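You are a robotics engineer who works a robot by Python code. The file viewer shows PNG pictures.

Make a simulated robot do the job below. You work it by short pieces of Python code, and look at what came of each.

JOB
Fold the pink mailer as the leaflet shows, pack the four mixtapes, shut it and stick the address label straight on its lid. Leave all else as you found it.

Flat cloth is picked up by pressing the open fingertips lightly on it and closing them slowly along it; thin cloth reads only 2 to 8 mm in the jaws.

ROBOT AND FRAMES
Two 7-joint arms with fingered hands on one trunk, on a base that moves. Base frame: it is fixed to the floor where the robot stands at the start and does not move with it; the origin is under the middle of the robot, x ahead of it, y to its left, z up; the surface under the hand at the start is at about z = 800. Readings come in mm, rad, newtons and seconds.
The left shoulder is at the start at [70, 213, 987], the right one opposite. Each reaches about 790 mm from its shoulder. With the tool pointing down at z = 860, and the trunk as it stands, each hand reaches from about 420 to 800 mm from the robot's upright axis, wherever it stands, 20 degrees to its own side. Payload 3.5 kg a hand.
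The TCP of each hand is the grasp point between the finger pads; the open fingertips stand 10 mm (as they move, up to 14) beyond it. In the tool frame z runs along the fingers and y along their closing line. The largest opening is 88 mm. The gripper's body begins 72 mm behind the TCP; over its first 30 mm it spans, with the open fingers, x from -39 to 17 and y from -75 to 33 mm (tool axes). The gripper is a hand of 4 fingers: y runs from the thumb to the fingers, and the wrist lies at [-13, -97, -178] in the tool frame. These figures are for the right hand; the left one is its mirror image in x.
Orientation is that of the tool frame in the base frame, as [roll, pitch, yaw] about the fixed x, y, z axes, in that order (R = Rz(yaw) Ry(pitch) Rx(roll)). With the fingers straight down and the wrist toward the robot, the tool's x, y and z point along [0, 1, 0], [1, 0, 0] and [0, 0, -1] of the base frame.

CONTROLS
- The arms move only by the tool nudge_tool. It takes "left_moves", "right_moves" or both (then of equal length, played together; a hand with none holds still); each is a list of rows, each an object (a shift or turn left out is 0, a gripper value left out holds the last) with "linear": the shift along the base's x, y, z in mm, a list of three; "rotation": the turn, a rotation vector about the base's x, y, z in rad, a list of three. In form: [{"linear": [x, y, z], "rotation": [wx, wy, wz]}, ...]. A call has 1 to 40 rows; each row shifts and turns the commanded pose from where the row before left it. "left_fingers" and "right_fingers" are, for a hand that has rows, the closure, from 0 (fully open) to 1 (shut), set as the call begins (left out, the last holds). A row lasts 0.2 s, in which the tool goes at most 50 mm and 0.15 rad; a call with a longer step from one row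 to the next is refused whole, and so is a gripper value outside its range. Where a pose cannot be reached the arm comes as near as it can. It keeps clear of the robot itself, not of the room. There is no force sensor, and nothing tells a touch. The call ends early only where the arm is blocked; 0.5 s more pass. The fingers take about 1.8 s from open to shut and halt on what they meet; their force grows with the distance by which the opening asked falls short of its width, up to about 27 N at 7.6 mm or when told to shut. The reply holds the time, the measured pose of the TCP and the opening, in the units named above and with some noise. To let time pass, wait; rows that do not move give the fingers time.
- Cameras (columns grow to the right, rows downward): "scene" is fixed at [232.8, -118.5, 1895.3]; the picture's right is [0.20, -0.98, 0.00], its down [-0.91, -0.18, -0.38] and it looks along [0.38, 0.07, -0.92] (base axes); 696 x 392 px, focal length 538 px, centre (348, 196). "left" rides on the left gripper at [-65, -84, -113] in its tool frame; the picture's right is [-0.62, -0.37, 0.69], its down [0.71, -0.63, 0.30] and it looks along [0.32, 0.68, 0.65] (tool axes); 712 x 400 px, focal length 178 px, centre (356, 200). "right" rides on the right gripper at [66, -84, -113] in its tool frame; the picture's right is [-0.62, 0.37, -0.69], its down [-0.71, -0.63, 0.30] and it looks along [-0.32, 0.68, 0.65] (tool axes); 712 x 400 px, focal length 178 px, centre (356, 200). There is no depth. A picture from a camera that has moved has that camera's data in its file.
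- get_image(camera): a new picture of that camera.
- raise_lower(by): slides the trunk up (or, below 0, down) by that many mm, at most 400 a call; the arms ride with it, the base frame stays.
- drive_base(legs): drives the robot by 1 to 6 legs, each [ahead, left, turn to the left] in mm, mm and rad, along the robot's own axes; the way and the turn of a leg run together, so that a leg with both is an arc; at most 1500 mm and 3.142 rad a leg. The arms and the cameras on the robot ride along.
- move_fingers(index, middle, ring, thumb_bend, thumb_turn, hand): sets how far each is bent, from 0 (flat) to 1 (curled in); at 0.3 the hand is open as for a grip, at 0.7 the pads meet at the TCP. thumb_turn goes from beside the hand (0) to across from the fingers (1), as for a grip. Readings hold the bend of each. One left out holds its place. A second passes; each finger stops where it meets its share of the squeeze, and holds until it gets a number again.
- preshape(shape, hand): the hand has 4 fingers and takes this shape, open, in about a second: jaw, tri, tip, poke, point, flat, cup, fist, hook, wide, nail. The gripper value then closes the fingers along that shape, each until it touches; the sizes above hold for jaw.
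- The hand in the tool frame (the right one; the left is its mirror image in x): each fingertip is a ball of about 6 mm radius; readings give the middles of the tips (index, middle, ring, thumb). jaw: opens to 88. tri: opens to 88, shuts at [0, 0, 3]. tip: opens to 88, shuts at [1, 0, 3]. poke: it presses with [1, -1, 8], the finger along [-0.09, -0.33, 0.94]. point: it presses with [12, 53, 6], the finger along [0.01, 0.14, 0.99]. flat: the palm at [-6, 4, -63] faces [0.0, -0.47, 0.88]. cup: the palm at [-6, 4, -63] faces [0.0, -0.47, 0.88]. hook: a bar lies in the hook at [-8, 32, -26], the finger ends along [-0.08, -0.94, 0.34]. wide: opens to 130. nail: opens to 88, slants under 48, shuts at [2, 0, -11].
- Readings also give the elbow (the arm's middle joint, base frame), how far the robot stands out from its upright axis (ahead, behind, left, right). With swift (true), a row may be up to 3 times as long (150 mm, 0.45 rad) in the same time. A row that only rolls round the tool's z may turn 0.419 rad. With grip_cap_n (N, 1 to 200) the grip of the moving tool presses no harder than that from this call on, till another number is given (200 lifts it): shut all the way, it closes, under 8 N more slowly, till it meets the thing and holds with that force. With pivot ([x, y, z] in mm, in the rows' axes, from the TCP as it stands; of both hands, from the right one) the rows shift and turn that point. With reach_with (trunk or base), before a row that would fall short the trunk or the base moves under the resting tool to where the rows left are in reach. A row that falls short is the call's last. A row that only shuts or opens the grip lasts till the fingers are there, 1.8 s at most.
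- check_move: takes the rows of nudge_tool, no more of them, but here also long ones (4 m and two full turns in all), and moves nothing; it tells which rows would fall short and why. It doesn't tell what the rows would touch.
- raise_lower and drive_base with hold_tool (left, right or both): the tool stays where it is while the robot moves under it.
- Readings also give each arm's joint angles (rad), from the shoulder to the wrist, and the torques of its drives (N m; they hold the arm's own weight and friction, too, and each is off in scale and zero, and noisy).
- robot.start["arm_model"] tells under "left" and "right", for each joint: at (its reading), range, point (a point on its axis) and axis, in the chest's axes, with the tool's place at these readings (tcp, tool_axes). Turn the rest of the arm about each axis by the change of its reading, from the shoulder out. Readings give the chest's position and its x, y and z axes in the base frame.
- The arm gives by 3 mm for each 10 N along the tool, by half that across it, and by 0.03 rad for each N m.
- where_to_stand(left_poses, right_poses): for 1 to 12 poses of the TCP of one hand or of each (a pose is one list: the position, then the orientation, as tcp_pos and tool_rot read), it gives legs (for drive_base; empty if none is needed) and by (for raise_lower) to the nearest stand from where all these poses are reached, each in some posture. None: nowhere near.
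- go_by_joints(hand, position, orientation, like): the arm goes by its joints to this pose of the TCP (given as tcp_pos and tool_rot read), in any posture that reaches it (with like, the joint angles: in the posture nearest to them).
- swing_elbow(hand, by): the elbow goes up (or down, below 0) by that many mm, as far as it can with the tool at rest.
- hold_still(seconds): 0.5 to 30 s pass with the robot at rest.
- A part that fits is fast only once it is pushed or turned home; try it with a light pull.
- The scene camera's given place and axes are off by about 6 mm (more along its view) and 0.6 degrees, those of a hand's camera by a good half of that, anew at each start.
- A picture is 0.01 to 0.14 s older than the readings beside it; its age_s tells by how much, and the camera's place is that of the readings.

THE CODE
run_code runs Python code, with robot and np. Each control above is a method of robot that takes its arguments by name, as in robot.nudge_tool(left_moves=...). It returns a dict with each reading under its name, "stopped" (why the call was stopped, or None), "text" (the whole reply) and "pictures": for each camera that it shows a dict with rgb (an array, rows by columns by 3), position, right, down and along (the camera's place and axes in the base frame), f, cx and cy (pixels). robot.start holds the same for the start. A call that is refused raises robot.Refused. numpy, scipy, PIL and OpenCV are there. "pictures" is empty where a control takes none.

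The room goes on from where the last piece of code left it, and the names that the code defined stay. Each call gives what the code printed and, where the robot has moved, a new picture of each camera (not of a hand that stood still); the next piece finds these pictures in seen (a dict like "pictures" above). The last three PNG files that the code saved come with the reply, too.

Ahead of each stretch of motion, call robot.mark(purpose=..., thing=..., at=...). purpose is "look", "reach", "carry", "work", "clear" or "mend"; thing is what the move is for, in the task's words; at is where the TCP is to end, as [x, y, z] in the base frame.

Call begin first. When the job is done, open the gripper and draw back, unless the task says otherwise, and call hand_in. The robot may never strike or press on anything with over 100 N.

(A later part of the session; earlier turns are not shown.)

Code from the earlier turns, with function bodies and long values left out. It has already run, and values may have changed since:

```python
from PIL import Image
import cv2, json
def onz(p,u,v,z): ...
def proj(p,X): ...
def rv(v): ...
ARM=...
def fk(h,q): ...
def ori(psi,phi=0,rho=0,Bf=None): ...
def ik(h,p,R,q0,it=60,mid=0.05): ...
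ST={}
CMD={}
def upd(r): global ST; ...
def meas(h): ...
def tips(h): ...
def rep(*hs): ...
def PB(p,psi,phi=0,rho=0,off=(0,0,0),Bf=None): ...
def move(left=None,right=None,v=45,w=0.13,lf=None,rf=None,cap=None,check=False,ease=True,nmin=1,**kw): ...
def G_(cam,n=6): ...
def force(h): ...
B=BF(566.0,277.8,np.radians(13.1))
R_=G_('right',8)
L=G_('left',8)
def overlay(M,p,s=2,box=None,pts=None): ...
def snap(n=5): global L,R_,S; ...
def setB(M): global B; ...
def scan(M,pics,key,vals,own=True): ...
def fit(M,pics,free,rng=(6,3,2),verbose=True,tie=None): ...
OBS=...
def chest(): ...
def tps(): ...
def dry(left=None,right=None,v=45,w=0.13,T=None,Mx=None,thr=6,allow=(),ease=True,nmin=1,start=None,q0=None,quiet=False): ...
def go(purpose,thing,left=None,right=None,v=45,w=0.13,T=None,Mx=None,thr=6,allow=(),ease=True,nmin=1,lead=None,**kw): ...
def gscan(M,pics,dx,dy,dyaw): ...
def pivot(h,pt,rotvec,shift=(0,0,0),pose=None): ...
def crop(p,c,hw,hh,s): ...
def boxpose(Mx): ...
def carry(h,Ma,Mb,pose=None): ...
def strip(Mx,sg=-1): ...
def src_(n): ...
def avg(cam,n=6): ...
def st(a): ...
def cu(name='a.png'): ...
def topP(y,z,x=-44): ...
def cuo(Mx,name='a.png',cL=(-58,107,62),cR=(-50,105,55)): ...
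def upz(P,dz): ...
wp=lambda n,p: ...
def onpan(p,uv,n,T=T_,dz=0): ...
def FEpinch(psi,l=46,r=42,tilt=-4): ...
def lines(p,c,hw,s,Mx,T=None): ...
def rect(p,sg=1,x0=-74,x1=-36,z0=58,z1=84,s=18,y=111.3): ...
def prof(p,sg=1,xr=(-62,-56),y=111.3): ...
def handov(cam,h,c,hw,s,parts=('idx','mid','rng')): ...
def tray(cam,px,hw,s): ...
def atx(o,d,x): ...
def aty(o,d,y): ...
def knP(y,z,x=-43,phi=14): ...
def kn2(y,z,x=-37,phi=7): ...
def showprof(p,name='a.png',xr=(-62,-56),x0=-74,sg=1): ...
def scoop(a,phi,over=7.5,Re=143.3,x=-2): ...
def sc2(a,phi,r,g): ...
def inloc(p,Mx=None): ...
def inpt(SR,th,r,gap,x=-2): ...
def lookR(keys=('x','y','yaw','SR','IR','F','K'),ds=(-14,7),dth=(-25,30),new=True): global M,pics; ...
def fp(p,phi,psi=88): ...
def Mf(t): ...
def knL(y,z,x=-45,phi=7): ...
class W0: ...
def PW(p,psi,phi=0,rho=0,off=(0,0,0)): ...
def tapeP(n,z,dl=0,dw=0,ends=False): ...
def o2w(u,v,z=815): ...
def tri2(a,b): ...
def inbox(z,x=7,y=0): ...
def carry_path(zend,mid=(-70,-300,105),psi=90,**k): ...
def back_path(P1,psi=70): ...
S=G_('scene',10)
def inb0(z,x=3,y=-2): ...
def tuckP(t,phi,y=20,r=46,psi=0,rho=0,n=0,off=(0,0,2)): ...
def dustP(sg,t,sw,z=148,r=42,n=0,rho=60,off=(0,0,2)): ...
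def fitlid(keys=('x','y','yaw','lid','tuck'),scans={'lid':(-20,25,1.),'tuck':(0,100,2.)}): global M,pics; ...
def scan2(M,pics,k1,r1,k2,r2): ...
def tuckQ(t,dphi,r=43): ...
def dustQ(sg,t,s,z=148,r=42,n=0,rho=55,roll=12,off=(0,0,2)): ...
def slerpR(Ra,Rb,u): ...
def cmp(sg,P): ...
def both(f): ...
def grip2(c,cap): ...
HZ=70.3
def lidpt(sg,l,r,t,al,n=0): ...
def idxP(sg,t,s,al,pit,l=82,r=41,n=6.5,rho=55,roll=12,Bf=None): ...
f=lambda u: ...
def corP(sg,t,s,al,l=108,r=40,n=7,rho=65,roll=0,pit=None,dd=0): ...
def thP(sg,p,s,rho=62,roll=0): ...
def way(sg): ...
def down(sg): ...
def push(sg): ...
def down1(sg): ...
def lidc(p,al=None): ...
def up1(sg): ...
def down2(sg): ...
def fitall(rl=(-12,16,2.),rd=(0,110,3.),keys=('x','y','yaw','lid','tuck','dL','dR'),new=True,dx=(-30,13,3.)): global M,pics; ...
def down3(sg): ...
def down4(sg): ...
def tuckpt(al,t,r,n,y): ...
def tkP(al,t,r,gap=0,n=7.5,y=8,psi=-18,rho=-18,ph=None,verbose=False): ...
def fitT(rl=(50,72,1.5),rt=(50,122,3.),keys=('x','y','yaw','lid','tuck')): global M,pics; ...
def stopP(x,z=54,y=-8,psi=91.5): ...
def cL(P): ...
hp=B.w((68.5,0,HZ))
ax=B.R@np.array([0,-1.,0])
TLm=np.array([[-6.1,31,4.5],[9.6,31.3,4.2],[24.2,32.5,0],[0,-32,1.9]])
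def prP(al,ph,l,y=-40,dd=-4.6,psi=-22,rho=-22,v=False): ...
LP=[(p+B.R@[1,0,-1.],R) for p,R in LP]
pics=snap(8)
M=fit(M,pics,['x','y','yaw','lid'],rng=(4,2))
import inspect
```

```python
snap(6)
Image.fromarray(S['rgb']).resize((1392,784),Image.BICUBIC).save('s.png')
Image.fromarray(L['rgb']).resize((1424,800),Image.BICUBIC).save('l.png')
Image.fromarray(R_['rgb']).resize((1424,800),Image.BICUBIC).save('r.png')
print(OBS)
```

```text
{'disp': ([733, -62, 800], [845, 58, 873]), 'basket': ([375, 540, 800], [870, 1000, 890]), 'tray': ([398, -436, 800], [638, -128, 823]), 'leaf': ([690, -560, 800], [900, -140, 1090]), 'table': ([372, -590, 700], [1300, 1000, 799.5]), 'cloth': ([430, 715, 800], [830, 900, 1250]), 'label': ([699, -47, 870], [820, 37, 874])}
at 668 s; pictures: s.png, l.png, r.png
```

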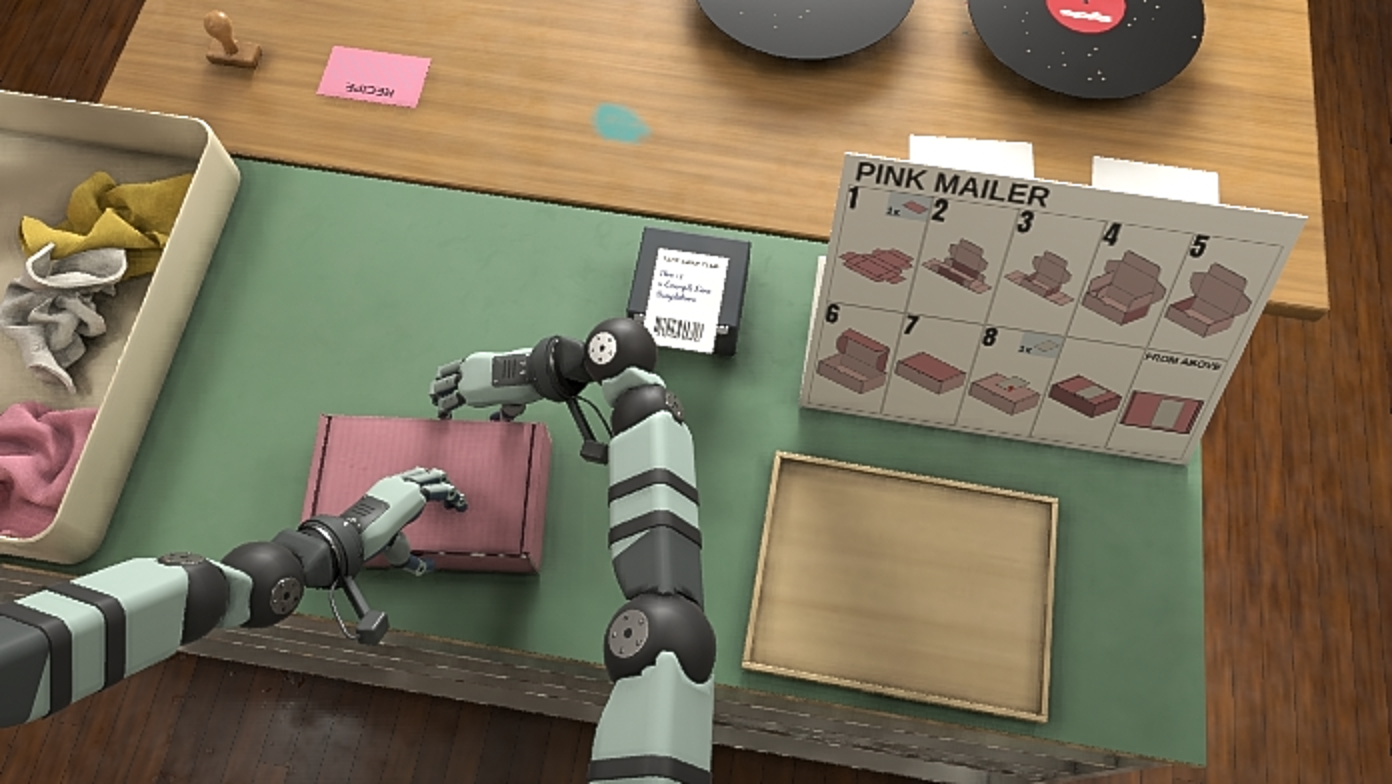

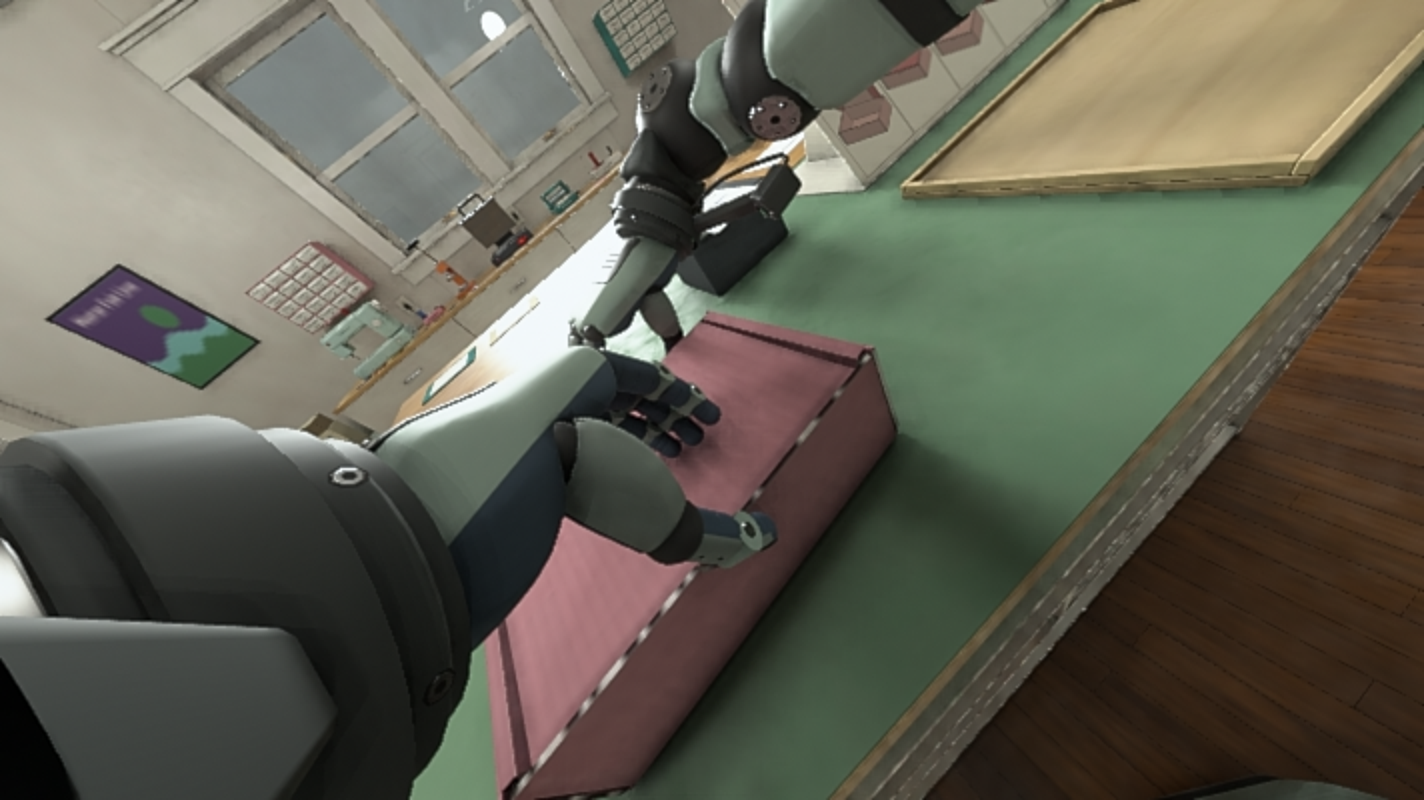

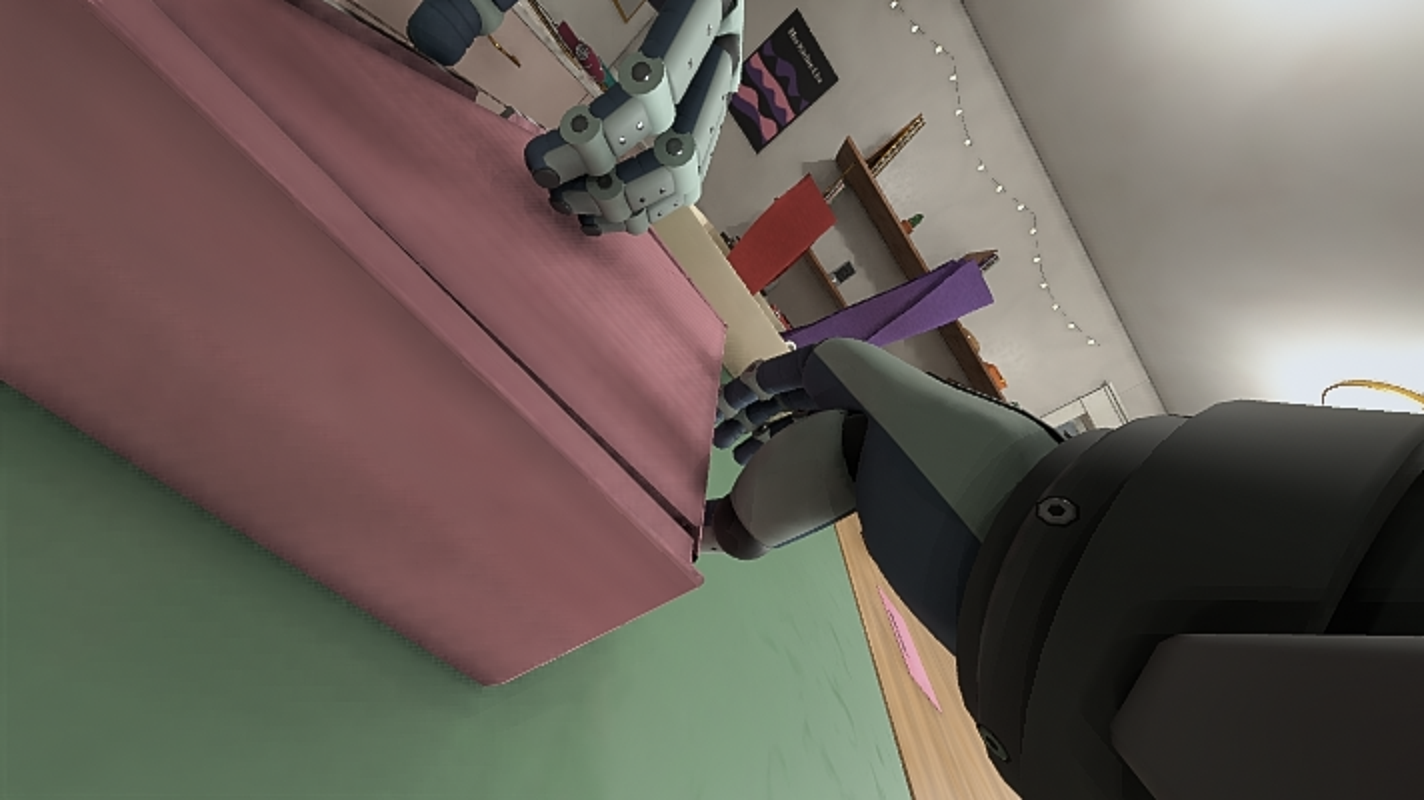

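```python
S=G_('scene',16)
im=Image.fromarray(S['rgb'])
im.crop((475,160,615,232)).resize((1400,720),Image.LANCZOS).save('a.png')
im.crop((300,105,390,190)).resize((900,850),Image.LANCZOS).save('b.png')
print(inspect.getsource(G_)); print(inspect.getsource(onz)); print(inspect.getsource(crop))
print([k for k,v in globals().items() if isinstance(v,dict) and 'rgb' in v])
```

```text
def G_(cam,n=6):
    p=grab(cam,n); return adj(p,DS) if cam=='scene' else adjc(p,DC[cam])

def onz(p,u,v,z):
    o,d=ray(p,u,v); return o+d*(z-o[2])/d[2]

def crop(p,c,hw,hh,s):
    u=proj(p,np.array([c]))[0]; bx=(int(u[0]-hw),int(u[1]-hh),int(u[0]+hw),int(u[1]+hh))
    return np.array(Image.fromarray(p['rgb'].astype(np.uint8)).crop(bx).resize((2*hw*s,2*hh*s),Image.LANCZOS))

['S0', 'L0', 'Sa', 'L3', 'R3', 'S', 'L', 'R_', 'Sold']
at 668 s; pictures: a.png, b.png
```

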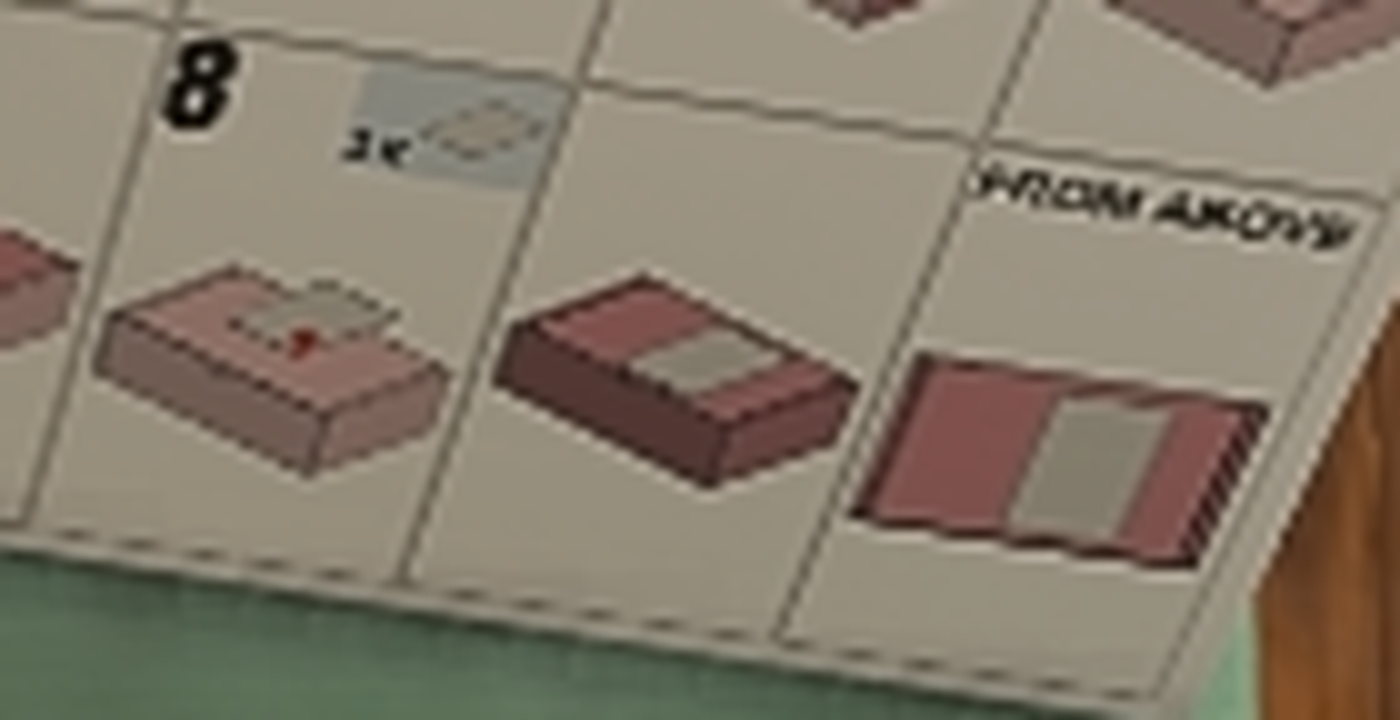

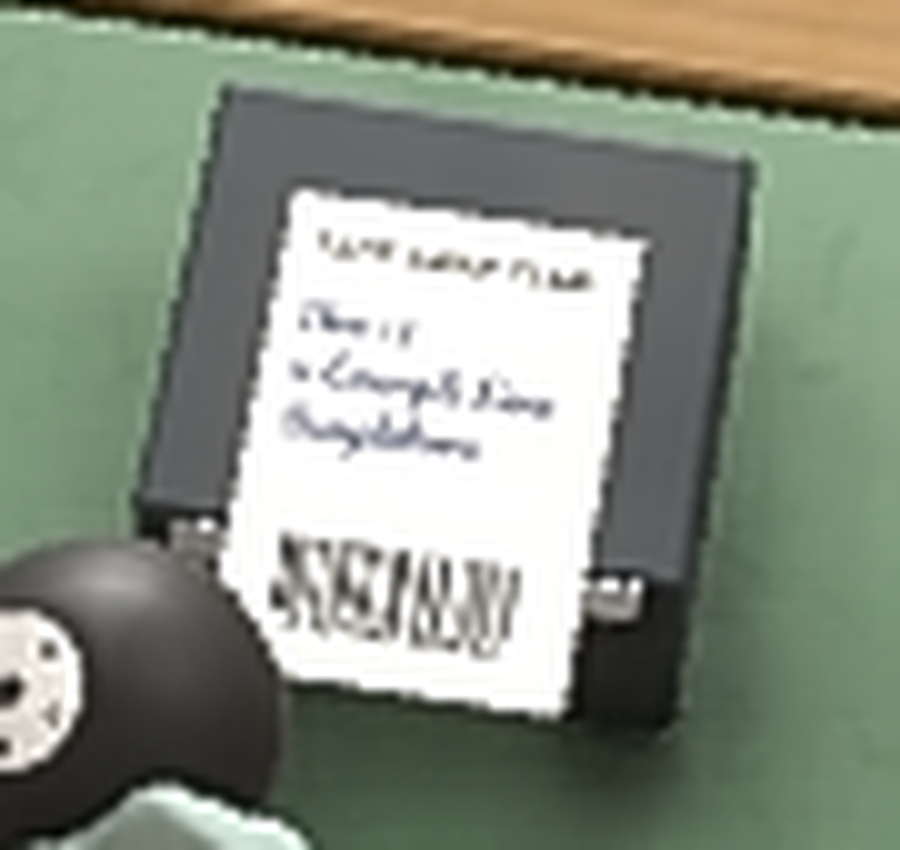

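```python
print(ARM['right']['rng'].round(2).tolist())
c,C=chest(); print(c,C.round(2))
rng_=np.random.default_rng(0)
def multi(h,P,n=24):
    lo,hi=ARM[h]['rng'].T; out=[]
    for k in range(n):
        q,e,er,m,P_=ik(h,C.T@(P[0]-c),C.T@P[1],lo+(hi-lo)*rng_.uniform(.15,.85,7),it=80)
        if e<1 and er<.01: out.append((round(float(m),2),q.round(2).tolist(),(P_[3]@C.T+c).round(0).tolist()))
    out.sort(reverse=True); return out[:3]
def yawR(R,a): return rv([0,0,np.radians(a)])@R
for nm,psi,phi in (('thumb below',0,63),('palm up',180,-78)):
  for ya in (0,20,40):
    R=yawR(ori(psi,phi,0),1.5+ya); P=(np.array([710,-7,872.5]),R)
    print(nm,ya,'pick',multi('right',P)[:2])
    R=yawR(ori(psi,phi+(-8 if psi==0 else 10),0),9.1+ya); P=(B.w((-48,-18,93)),R)
    print('     place',multi('right',P)[:2])
```

```text
[[-1.15, 2.97], [-0.4, 2.57], [-2.57, 2.57], [0.03, 2.51], [-1.47, 1.47], [-2.01, 2.01], [-3.0, 3.0]]
[ -28.1  103.5 1051.1] [[ 0.98 -0.18  0.  ]
 [ 0.18  0.98  0.  ]
 [-0.    0.    1.  ]]
thumb below 0 pick [(0.75, [1.78, 0.38, 0.3, 1.42, -0.69, 1.25, -1.02], [368.0, -142.0, 1082.0]), (0.7, [1.85, 0.29, 0.22, 1.46, -0.45, 1.31, -0.71], [368.0, -122.0, 1102.0])]
     place [(0.29, [0.2, -0.08, 2.15, 2.1, -1.18, 0.41, 2.56], [142.0, -35.0, 768.0]), (0.08, [1.76, 0.2, 0.9, 2.16, -0.05, 1.92, -0.97], [371.0, -77.0, 1089.0])]
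thumb below 20 pick [(0.63, [1.34, 0.79, 1.12, 1.32, -0.83, 0.36, -1.66], [326.0, -242.0, 986.0]), (0.61, [1.38, 0.77, 1.04, 1.31, -0.86, 0.39, -1.62], [329.0, -239.0, 993.0])]
     place [(0.28, [2.01, 0.13, 0.75, 2.24, 0.71, 1.67, -0.01], [353.0, -62.0, 1156.0]), (0.27, [2.04, 0.1, 0.7, 2.24, 0.61, 1.66, -0.05], [348.0, -54.0, 1165.0])]
thumb below 40 pick [(0.65, [1.29, 0.77, 1.18, 1.02, -0.81, -0.19, -1.41], [326.0, -237.0, 976.0]), (0.65, [1.29, 0.77, 1.17, 1.01, -0.82, -0.18, -1.41], [327.0, -237.0, 976.0])]
     place [(0.34, [1.52, 0.73, 0.89, 2.17, -0.94, 0.57, -2.09], [340.0, -229.0, 1021.0]), (0.34, [1.51, 0.74, 0.91, 2.17, -0.92, 0.57, -2.1], [338.0, -231.0, 1017.0])]
palm up 0 pick [(0.44, [1.67, 0.54, 1.44, 1.23, 1.03, 0.42, 2.33], [363.0, -171.0, 1074.0]), (0.42, [1.65, 0.54, 1.49, 1.22, 1.05, 0.44, 2.31], [363.0, -171.0, 1069.0])]
     place [(0.27, [2.4, -0.11, 0.89, 1.94, 0.83, -0.05, -2.73], [273.0, -2.0, 1254.0])]
palm up 20 pick [(0.74, [1.81, 0.66, 1.16, 1.32, 0.73, 0.1, 2.08], [347.0, -207.0, 1098.0]), (0.71, [1.78, 0.67, 1.22, 1.31, 0.76, 0.12, 2.04], [348.0, -209.0, 1092.0])]
     place [(0.02, [2.04, 0.27, 1.29, 2.01, 1.15, 0.19, 2.98], [346.0, -98.0, 1175.0]), (0.02, [2.04, 0.27, 1.29, 2.01, 1.15, 0.19, 2.98], [346.0, -98.0, 1175.0])]
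palm up 40 pick [(1.04, [1.92, 0.65, 0.85, 1.22, 0.42, -0.31, 1.87], [342.0, -210.0, 1117.0]), (1.03, [1.91, 0.66, 0.87, 1.22, 0.43, -0.3, 1.86], [342.0, -211.0, 1115.0])]
     place [(0.48, [2.01, 0.46, 1.28, 2.04, 0.98, 0.12, 2.49], [347.0, -152.0, 1160.0]), (0.48, [2.01, 0.46, 1.28, 2.04, 0.98, 0.12, 2.49], [347.0, -152.0, 1160.0])]
at 668 s; pictures: none, as the robot has not moved
```

```python
pl,Rl=CMD['left']; pr,Rr=CMD['right']
l1=(pl+np.array([0,0,10.]),Rl); l2=(pl+B.R@np.array([0,8,38.]),Rl)
r1=(pr+B.R@np.array([3,-2,10.]),Rr); r2=(pr+B.R@np.array([6,-22,62.]),Rr)
go('clear','pink mailer lid',left=[l1,l2],right=[r1,r2],v=[12,30],lead='left')
rep()
snap(5)
Image.fromarray(np.vstack([overlay(M,L,2,(200,120,480,400)),overlay(M,S,4,(145,180,285,300))])).save('a.png')
```

```text
4 rows; margins {'left': (0.46, 1), 'right': (0.4, 1)} end q {'l': [2.5, 0.2, 0.6, 2.0, 0.1, 0.2, -0.1], 'r': [1.6, 0.2, 1.0, 0.5, -0.3, -1.3, -1.4]} 
  BAD {} 
  near {'l.rng/lid': (2, 1), 'r.idx/K': (2, 1), 'r.idx/lid': (3, 1)}
4 rows; every row is in reach
left tcp [-54.4 -18.8 113.8] err [-1.2  0.8 -0.9] rot [-0.001 -0.001  0.004] gap 50.0 bend [0.47, 0.47, 0.47, 0.48, 1.0]
   tips [[-27.3, -34.8, 116.8], [-22.1, -22.3, 112.1], [-17.6, -9.3, 110.5], [-83.9, -8.5, 108.1]] 
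   tool [[-4.8, 31.2, 2.8], [9.5, 31.0, 2.9], [23.0, 30.5, -0.2], [-0.2, -31.7, 1.7]] 
   q [2.574, 0.038, 0.382, 2.035, -0.152, 0.169, -0.044] tq [9.47, 1.63, 1.07, -3.15, -0.45, 0.74, 0.07]
right tcp [ 88.5 -53.8 107.4] err [-0.8  1.1 -5. ] rot [0.    0.003 0.002] gap 39.1 bend [0.52, 0.52, 0.52, 0.5, 1.0]
   tips [[82.5, -29.2, 114.3], [96.5, -29.0, 116.0], [110.7, -28.5, 117.9], [88.9, -76.4, 94.6]] 
   tool [[4.9, 25.4, 4.3], [-9.1, 25.8, 2.5], [-23.3, 26.4, 0.6], [0.7, -25.9, 2.0]] 
   q [1.634, 0.23, 0.967, 0.494, -0.387, -1.311, -1.288] tq [18.6, 0.32, 3.14, -2.9, -0.85, 0.19, 0.01]
at 670 s; pictures: scene, right, left, a.png
```

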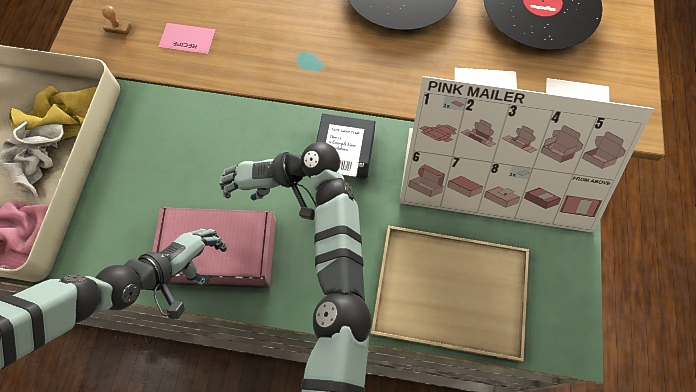

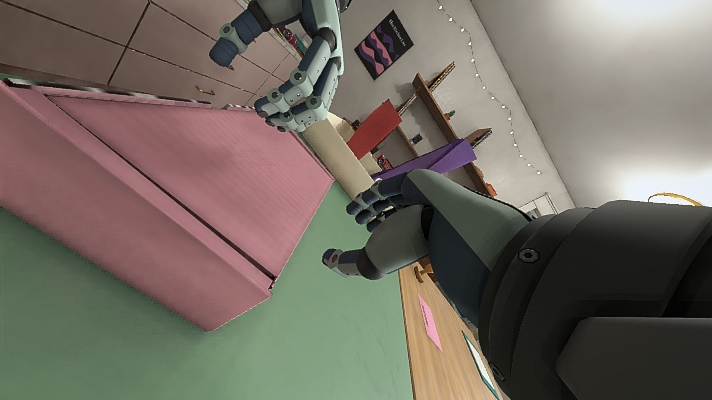

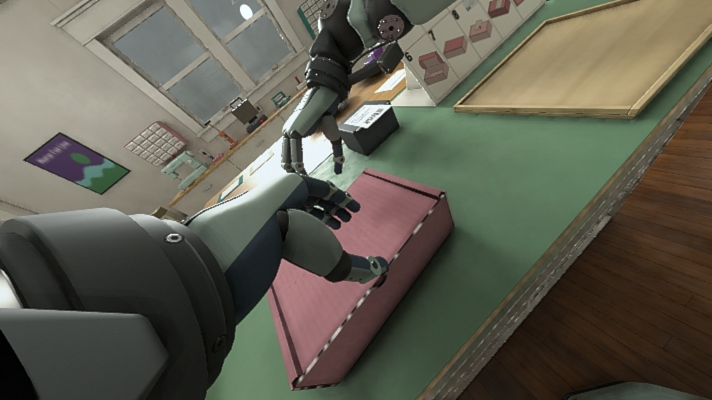

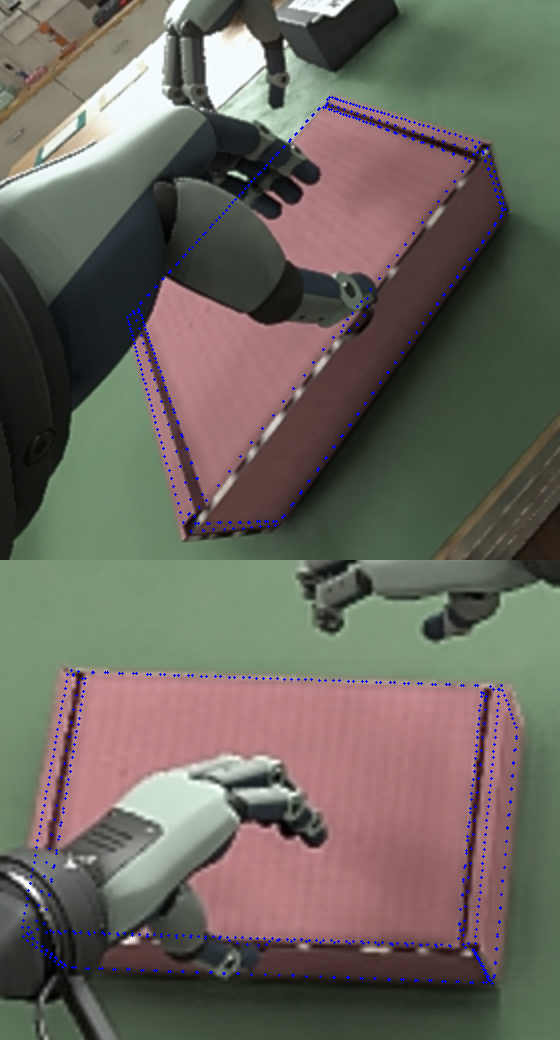

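```python
c,C=chest()
def gR(yaw,ga,al=0,th=0):
    # palm-up pinch; label axis yaw, hand turned ga in the label's plane, own lead al, label tilted th (far end down)
    return rv([0,0,np.radians(yaw)])@rv([0,np.radians(th),0])@rv([0,0,np.radians(ga)])@ori(180,-90+al,0)
for ga in (20,25,30,35):
  for al in (0,6):
    a=multi('right',(np.array([711,-7,872.5]),gR(1.5,ga,al)),12)[:1]
    b=multi('right',(B.w((-42,-18,100)),gR(9.1,ga,al,17)),12)[:1]
    print(ga,al,a,b)
```

```text
['R', 'l', 'o', 'w', 'yaw'] (x, y, yaw, z=800)
20 0 [(0.96, [1.67, 0.79, 1.26, 1.46, 0.5, 0.32, 1.95], [336.0, -240.0, 1065.0])] [(0.02, [1.96, 0.37, 1.35, 2.07, 1.13, 0.34, 2.98], [354.0, -124.0, 1153.0])]
20 6 [(0.83, [1.74, 0.73, 1.23, 1.4, 0.63, 0.22, 2.02], [342.0, -225.0, 1080.0])] [(0.06, [2.0, 0.35, 1.35, 2.0, 1.13, 0.18, 2.95], [351.0, -120.0, 1163.0])]
25 0 [(1.06, [1.74, 0.79, 1.13, 1.45, 0.41, 0.2, 1.93], [334.0, -242.0, 1077.0])] [(0.16, [1.93, 0.44, 1.37, 2.09, 1.06, 0.33, 2.84], [355.0, -146.0, 1143.0])]
25 6 [(0.85, [1.72, 0.76, 1.26, 1.38, 0.61, 0.14, 1.91], [339.0, -233.0, 1075.0])] [(0.18, [1.98, 0.42, 1.35, 2.02, 1.07, 0.17, 2.82], [351.0, -139.0, 1156.0])]
30 0 [(1.1, [1.75, 0.8, 1.1, 1.42, 0.36, 0.09, 1.86], [331.0, -246.0, 1077.0])] [(0.31, [1.89, 0.52, 1.4, 2.1, 1.0, 0.31, 2.69], [354.0, -167.0, 1130.0])]
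30 6 [(0.99, [1.82, 0.74, 1.05, 1.36, 0.47, 0.0, 1.92], [337.0, -230.0, 1095.0])] [(0.32, [1.89, 0.49, 1.44, 2.02, 1.08, 0.17, 2.68], [355.0, -158.0, 1133.0])]
35 0 [(1.14, [1.8, 0.79, 1.0, 1.38, 0.28, -0.04, 1.83], [331.0, -244.0, 1085.0])] [(0.42, [1.87, 0.58, 1.39, 2.1, 0.92, 0.27, 2.55], [351.0, -185.0, 1122.0])]
35 6 [(1.08, [1.86, 0.73, 0.94, 1.33, 0.38, -0.11, 1.89], [337.0, -229.0, 1102.0])] [(0.43, [1.92, 0.54, 1.38, 2.02, 0.96, 0.12, 2.57], [350.0, -173.0, 1137.0])]
at 670 s; pictures: none, as the robot has not moved
```

```python
GA=30; c,C=chest()
Rg=gR(1.5,GA,0); pg=np.array([712.7,-6.3,872.5])
pre=(pg-Rg[:,2]*48+[0,0,6],Rg)
q0=np.array(ST['right_joint angles']); q1,e,er,m,_=ik('right',C.T@(pre[0]-c),C.T@pre[1],[1.75,0.8,1.1,1.42,0.36,0.09,1.86]); print(q1.round(2),e,m)
wp=[]
for t in np.linspace(0,1,9)[1:]:
    p,R,_,_=fk('right',q0+(q1-q0)*t); wp.append((C@p+c,C@R)); print(round(t,2),(C@p+c).round(0),(C@R)[:,2].round(2),(C@R)[:,1].round(2))
for psi in (-50,-70,-90):
    print(psi,multi('left',PB((45,-18,80),psi,0,0),10)[:1],multi('left',PB((-45,-18,74),psi,0,0),10)[:1])
```

```text
[1.72 0.99 1.22 1.63 0.44 0.17 1.79] 2.360884497795176e-13 0.885112866810589
0.12 [612. 160. 910.] [-0.29  0.49 -0.82] [0.31 0.86 0.4 ]
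0.25 [625. 152. 912.] [-0.41  0.63 -0.66] [0.7  0.68 0.22]
0.38 [641. 139. 913.] [-0.4   0.8  -0.44] [ 0.91  0.41 -0.08]
0.5 [659. 119. 910.] [-0.24  0.94 -0.24] [ 0.91  0.13 -0.4 ]
0.62 [673.  91. 904.] [ 0.02  1.   -0.08] [ 0.73 -0.07 -0.68]
0.75 [682.  56. 895.] [0.34 0.94 0.  ] [ 0.46 -0.16 -0.87]
0.88 [682.  14. 886.] [0.63 0.78 0.02] [ 0.19 -0.13 -0.97]
1.0 [672. -31. 878.] [ 0.85  0.52 -0.  ] [ 0.  0. -1.]
-50 [(0.64, [1.95, 0.24, 1.11, 1.31, 0.64, -0.27, -1.18], [265.0, 417.0, 1148.0])] [(0.73, [2.04, 0.39, 1.12, 1.79, 0.66, -0.03, -0.98], [238.0, 457.0, 1169.0])]
-70 [(0.6, [1.91, 0.19, 1.08, 1.12, 0.59, -0.58, -1.52], [272.0, 407.0, 1137.0])] [(0.71, [2.16, 0.31, 0.84, 1.69, 0.29, -0.35, -1.2], [234.0, 437.0, 1195.0])]
-90 [(0.47, [1.91, 0.07, 0.85, 0.89, 0.33, -0.98, -1.65], [281.0, 374.0, 1132.0])] [(0.56, [2.2, 0.16, 0.58, 1.52, -0.11, -0.65, -1.3], [242.0, 400.0, 1206.0])]
at 670 s; pictures: none, as the robot has not moved
```

```python
robot.mark(purpose='reach',thing='address label',at=pre[0].round(1).tolist())
upd(robot.preshape(shape='tri',hand='right')); rep()
adjp=[(0,-4,8),(-2,-8,10),(-8,-12,8),(-14,-16,6),(-18,-16,4),(-18,-12,2),(-12,-8,0),(0,0,0)]
RW=[(p+np.array(a,float),R) for (p,R),a in zip(wp,adjp)]; RW[-1]=pre
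hov=PB((25,62,128),-65,0,0)
LW=[(CMD['left'][0]+(hov[0]-CMD['left'][0])*t,slerpR(CMD['left'][1],hov[1],t)) for t in np.linspace(0,1,9)[1:]]
dry(left=LW,right=RW,v=45,w=0.14)
move(left=LW,right=RW,v=45,w=0.14,check=True)
```

```text
left tcp [-54.4 -18.9 113.8] err [-1.1  0.7 -0.9] rot [-0.001 -0.001  0.004] gap 50.0 bend [0.47, 0.47, 0.47, 0.48, 1.0]
   tips [[-27.2, -34.9, 116.8], [-22.0, -22.4, 112.1], [-17.5, -9.4, 110.5], [-83.8, -8.6, 108.1]] 
   tool [[-4.8, 31.2, 2.8], [9.5, 31.0, 2.9], [23.0, 30.5, -0.2], [-0.2, -31.7, 1.7]] 
   q [2.574, 0.038, 0.382, 2.035, -0.152, 0.169, -0.044] tq [9.84, 2.21, 0.94, -2.97, -0.52, 0.68, 0.03]
right tcp [ 88.6 -54.2 107.2] err [-0.7  0.7 -5.2] rot [0.    0.003 0.004] gap 83.5 bend [0.3, 0.3, 0.94, 0.33, 0.97]
   tips [[79.8, -9.8, 126.7], [94.0, -8.1, 124.7], [111.0, -76.7, 144.2], [91.3, -99.5, 84.9]] 
   tool [[6.6, 48.8, 1.3], [-7.7, 48.9, 3.5], [-21.2, -5.7, -43.6], [-0.5, -50.5, 1.0]] 
   q [1.634, 0.23, 0.967, 0.494, -0.387, -1.312, -1.288] tq [18.03, -0.22, 3.28, -3.2, -0.76, 0.13, -0.02]
32 rows; margins {'left': (0.43, 1), 'right': (0.46, 1)} end q {'l': [2.2, 0.4, 0.8, 1.4, 0.4, -0.6, -1.3], 'r': [1.6, 1.0, 1.4, 1.6, 0.5, 0.2, 1.7]} 
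  BAD {'r.idx/label': (-2, 22), 'r.mid/label': (4, 21)} 
  near {}
32 rows; every row is in reach
at 671 s; pictures: scene, right
```

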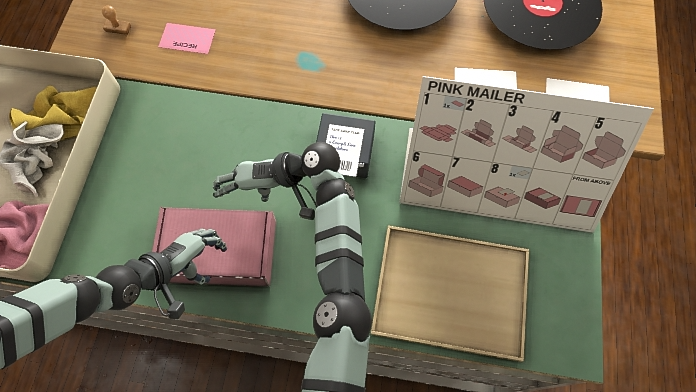

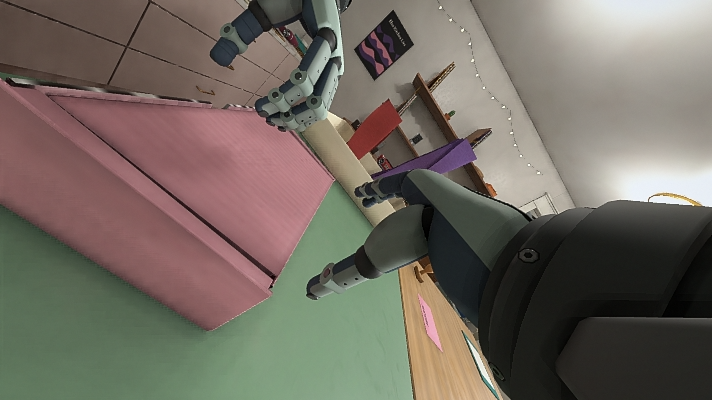

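```python
adjp=[(0,-4,8),(-2,-10,12),(-12,-20,14),(-26,-28,16),(-36,-28,18),(-34,-20,16),(-20,-12,8),(0,0,0)]
RW=[(p+np.array(a,float),R) for (p,R),a in zip(wp,adjp)]; RW[-1]=pre
go('reach','address label',left=LW,right=RW,v=45,w=0.14,thr=10,rf=0.55,lf=0.5)
rep(); snap(6)
Image.fromarray(R_['rgb']).resize((1424,800),Image.BICUBIC).save('r.png')
```

```text
32 rows; margins {'left': (0.43, 1), 'right': (0.46, 1)} end q {'l': [2.2, 0.4, 0.8, 1.4, 0.4, -0.6, -1.3], 'r': [1.6, 1.0, 1.4, 1.6, 0.5, 0.2, 1.7]} 
  BAD {} 
  near {}
32 rows; every row is in reach
left tcp [ 23.7  61.6 128.4] err [-1.3 -0.4  0.4] rot [ 0.    -0.009  0.006] gap 44.1 bend [0.5, 0.5, 0.5, 0.5, 1.0]
   tips [[31.6, 34.1, 125.8], [43.9, 40.3, 124.9], [57.0, 45.6, 129.0], [11.6, 87.3, 125.7]] 
   tool [[-4.7, 28.2, 2.7], [9.1, 27.9, 3.7], [23.2, 28.7, -0.3], [0.0, -28.5, 2.6]] 
   q [2.358, 0.087, 0.162, 1.421, -0.483, -0.581, -0.784] tq [13.06, 0.41, 0.91, -3.66, -0.55, 0.47, 0.04]
right tcp [ 119.1 -263.9   75.5] err [-4.5 -1.6 -3. ] rot [ 0.004 -0.    -0.004] gap 38.0 bend [0.52, 0.52, 0.95, 0.52, 1.0]
   tips [[125.0, -268.7, 49.0], [119.9, -254.7, 50.3], [68.4, -261.7, 81.5], [120.1, -263.3, 101.4]] 
   tool [[6.8, 26.5, 3.6], [-8.1, 25.2, 4.1], [-21.2, -6.0, -46.1], [-0.3, -25.9, 1.2]] 
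   q [1.443, 1.026, 1.62, 1.634, 0.588, 0.236, 1.662] tq [13.05, 1.07, 6.9, 0.36, -1.04, 0.14, -0.04]
at 678 s; pictures: scene, right, left, r.png
```

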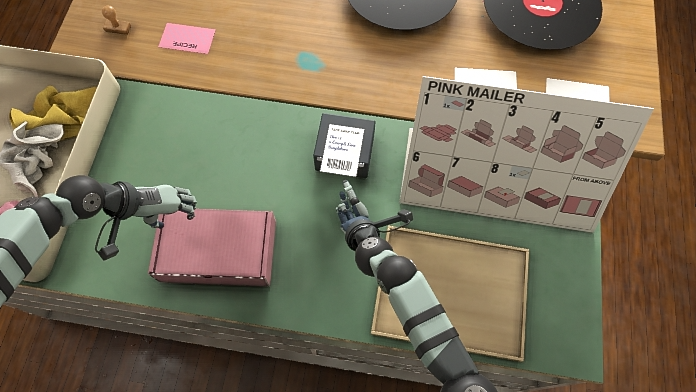

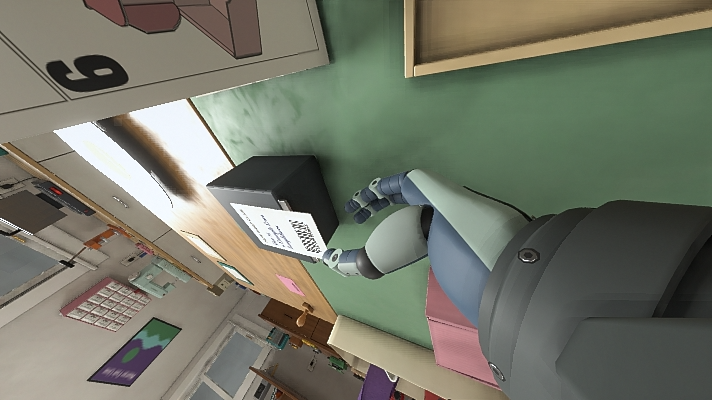

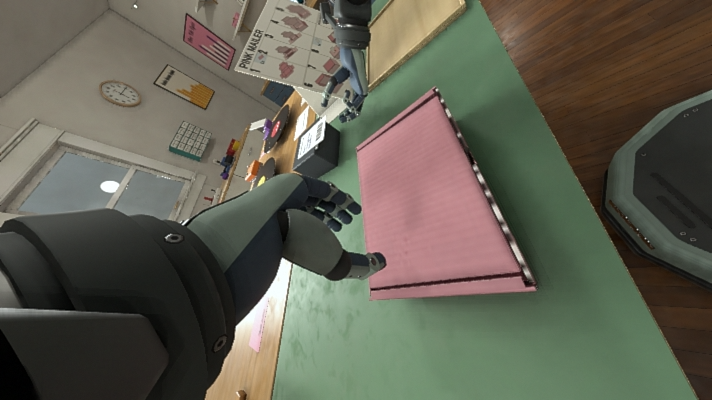

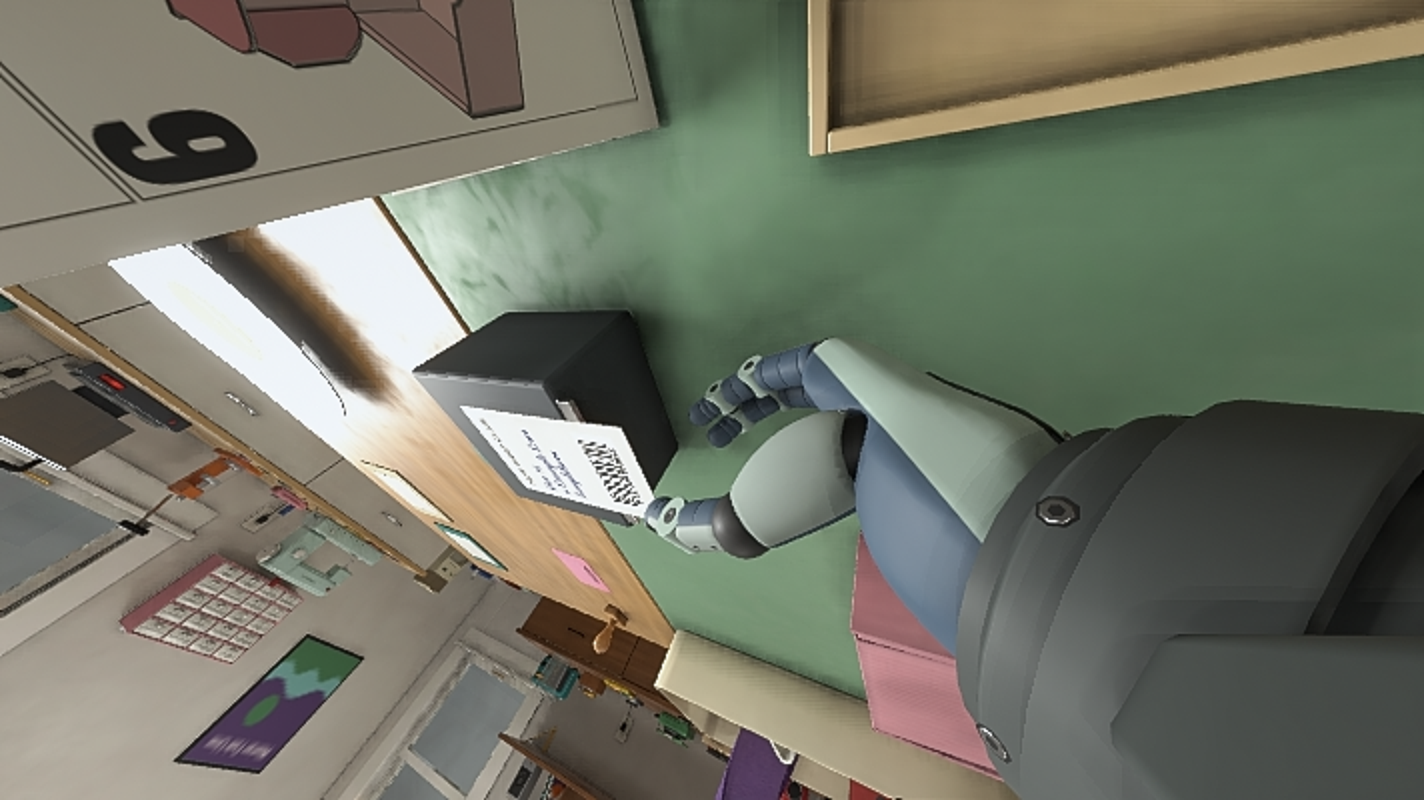

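```python
from scipy.ndimage import map_coordinates, gaussian_filter
from scipy.optimize import least_squares
def labpts(x,uv):
    # x: front-edge centre (3), yaw, pitch (far end down), roll, length, width ; uv in units of length/width
    R=rv([0,0,np.radians(x[3])])@rv([0,np.radians(x[4]),0])@rv([np.radians(x[5]),0,0])
    uv=np.array(uv,float); return np.array(x[:3])+np.c_[uv[:,0]*x[6],uv[:,1]*x[7],np.zeros(len(uv))]@R.T
ts=np.linspace(.06,.94,16)
EU=np.array([(t,.5) for t in ts]+[(t,-.5) for t in ts]+[(0,t-.5) for t in ts]+[(1,t-.5) for t in ts]); ED=np.array([(1,0)]*32+[(0,1)]*32,float)
def labfit(x0,ps,free=range(8),rng=(4,2.5,1.5),thr=18,prior=None,v=True):
    x=np.array(x0,float); free=list(free)
    for rr in rng:
        obs=[]
        for p in ps:
            g=p['rgb'].astype(float)[...,1:].min(-1)
            u=proj(p,labpts(x,EU)); d=proj(p,labpts(x,EU+ED*.01))-u; d/=np.linalg.norm(d,axis=1)[:,None]; n=np.c_[-d[:,1],d[:,0]]
            uc=proj(p,labpts(x,[(.5,0)])); n*=np.sign(((u-uc)*n).sum(1))[:,None]
            s=np.arange(-rr-1,rr+1.01,.25); Q=u[:,None]+s[None,:,None]*n[:,None]
            I=map_coordinates(g,[Q[...,1]-.5,Q[...,0]-.5],order=1,mode='nearest'); D=I[:,:-8]-I[:,8:]; sm=s[4:-4]
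            k=D.argmax(1); ok=(D.max(1)>thr*2)&(k>0)&(k<len(sm)-1)&(I[np.arange(len(k)),k]>0.8*np.percentile(I[np.arange(len(k)),k],80))
            wgt=np.clip(D-0.6*D.max(1)[:,None],0,None); off=(wgt*sm).sum(1)/(wgt.sum(1)+1e-9)
            obs.append((p,ok,u+off[:,None]*n,n))
        def res(z):
            y=x.copy(); y[free]=z; r=[((proj(p,labpts(y,EU))-t)*n).sum(1)[ok] for p,ok,t,n in obs]
            if prior is not None: r.append((y-np.array(x0))[free]/np.array(prior)[free]*.3)
            return np.concatenate(r)
        o=least_squares(res,x[free],loss='soft_l1',f_scale=.3); x[free]=o.x
    if v: print(x.round(1).tolist(),'n',[int(a[1].sum()) for a in obs],'rms',np.sqrt(np.mean(o.fun**2)).round(2))
    return x
def labshow(x,ps,name,hw=60,s=4):
    ims=[]
    for p in ps:
        cc=labpts(x,[(.5,0)])[0]; u0=proj(p,cc[None])[0]; im=crop(p,cc,hw,hw,s).copy(); o=np.array([int(u0[0]-hw),int(u0[1]-hw)])
        for u in (proj(p,labpts(x,EU))-o)*s: cv2.circle(im,(int(u[0]),int(u[1])),1,(255,0,0),-1)
        ims.append(im)
    Image.fromarray(np.hstack(ims)).save(name)
x0=[700.7,-6.5,872.5,1.5,0,0,116,78]
xa=labfit(x0,[S,R_],free=[0,1,2,3,6,7]); xb=labfit(xa,[S,R_],free=range(8)); xc=labfit(xa,[S],free=[0,1,3,6,7]); xd=labfit(xa,[R_],free=[0,1,2,3])
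labshow(xa,[S,R_,L],'a.png')
```

```text
[701.3, -9.3, 873.7, 1.9, 0.0, 0.0, 115.7, 76.6] n [64, 60] rms 0.25
[701.9, -9.1, 873.0, 1.8, -0.5, 0.2, 114.6, 76.4] n [64, 60] rms 0.2
[701.5, -9.1, 873.7, 1.8, 0.0, 0.0, 115.2, 76.5] n [64] rms 0.12
[700.7, -10.1, 874.0, 2.1, 0.0, 0.0, 115.7, 76.6] n [60] rms 0.32
at 678 s; pictures: a.png
```

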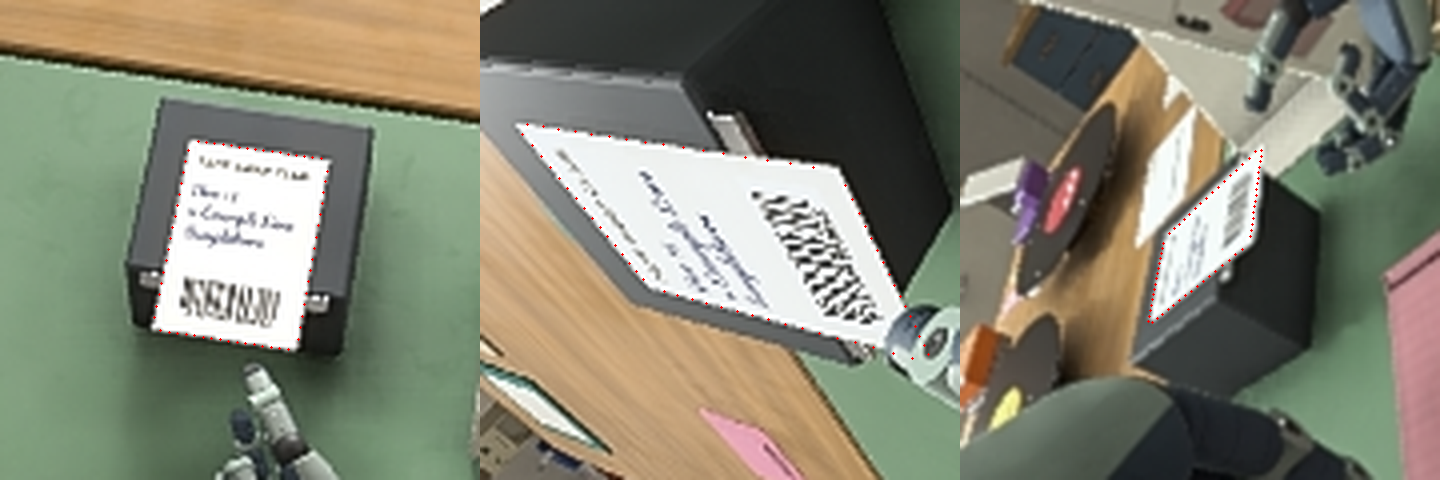

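```python
LAB=xa.copy()
Rg=gR(LAB[3],GA,0); cp=labpts(LAB,[(12/LAB[6],0)])[0]-[0,0,0.4]
pgt=cp-Rg@np.array([0,0,3.])
upd(robot.get_image(camera='right')) if False else None
off=CMD['right'][0]-meas('right')[0]; print(off.round(1),pgt.round(1))
go('reach','address label',right=[(pgt+off-Rg[:,2]*20,Rg),(pgt+off,Rg)],v=[22,12],allow=('/label','/disp'),rf=0.72)
rep(); print('miss',(meas('right')[0]-pgt).round(1))
snap(5); x1=labfit(LAB,[S,R_],free=[0,1,2,3]); labshow(x1,[S,R_,L],'a.png')
```

```text
[4.2 2.3 3. ] [710.7 -10.5 873.3]
4 rows; margins {'right': (0.89, 1)} end q {'r': [1.5, 0.8, 1.5, 1.4, 0.5, 0.1, 1.7]} 
  BAD {} 
  near {'r.idx/disp': (5, 4)}
4 rows; every row is in reach
left tcp [ 23.4  62.  128.6] err [-1.6  0.   0.6] rot [-0.001 -0.007  0.004] gap 44.1 bend [0.5, 0.5, 0.5, 0.5, 1.0]
   tips [[31.2, 34.5, 126.0], [43.6, 40.7, 125.1], [56.6, 46.0, 129.1], [11.3, 87.8, 125.9]] 
   tool [[-4.7, 28.2, 2.7], [9.1, 27.9, 3.7], [23.2, 28.7, -0.3], [0.0, -28.5, 2.6]] 
   q [2.37, 0.089, 0.164, 1.419, -0.485, -0.593, -0.778] tq [12.75, -0.25, 0.91, -3.69, -0.54, 0.47, 0.03]
right tcp [ 170.  -245.9   71.4] err [ 0.2  0.2 -4.9] rot [ 0.003  0.001 -0.   ] gap 23.3 bend [0.59, 0.59, 0.95, 0.6, 1.0]
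   tips [[174.8, -250.9, 53.5], [170.1, -238.0, 52.7], [118.4, -245.4, 77.8], [173.0, -244.8, 90.4]] 
   tool [[6.5, 17.9, 2.5], [-7.2, 18.7, 3.2], [-20.4, -6.3, -47.4], [0.1, -19.0, 3.2]] 
   q [1.466, 0.848, 1.616, 1.374, 0.593, 0.157, 1.614] tq [15.37, 0.42, 6.41, -0.02, -1.15, -0.01, -0.09]
miss [ 4.3  2.6 -1.9]
[701.8, -9.2, 873.0, 2.0, 0.0, 0.0, 115.7, 76.6] n [59, 47] rms 0.2
at 680 s; pictures: scene, right, a.png
```

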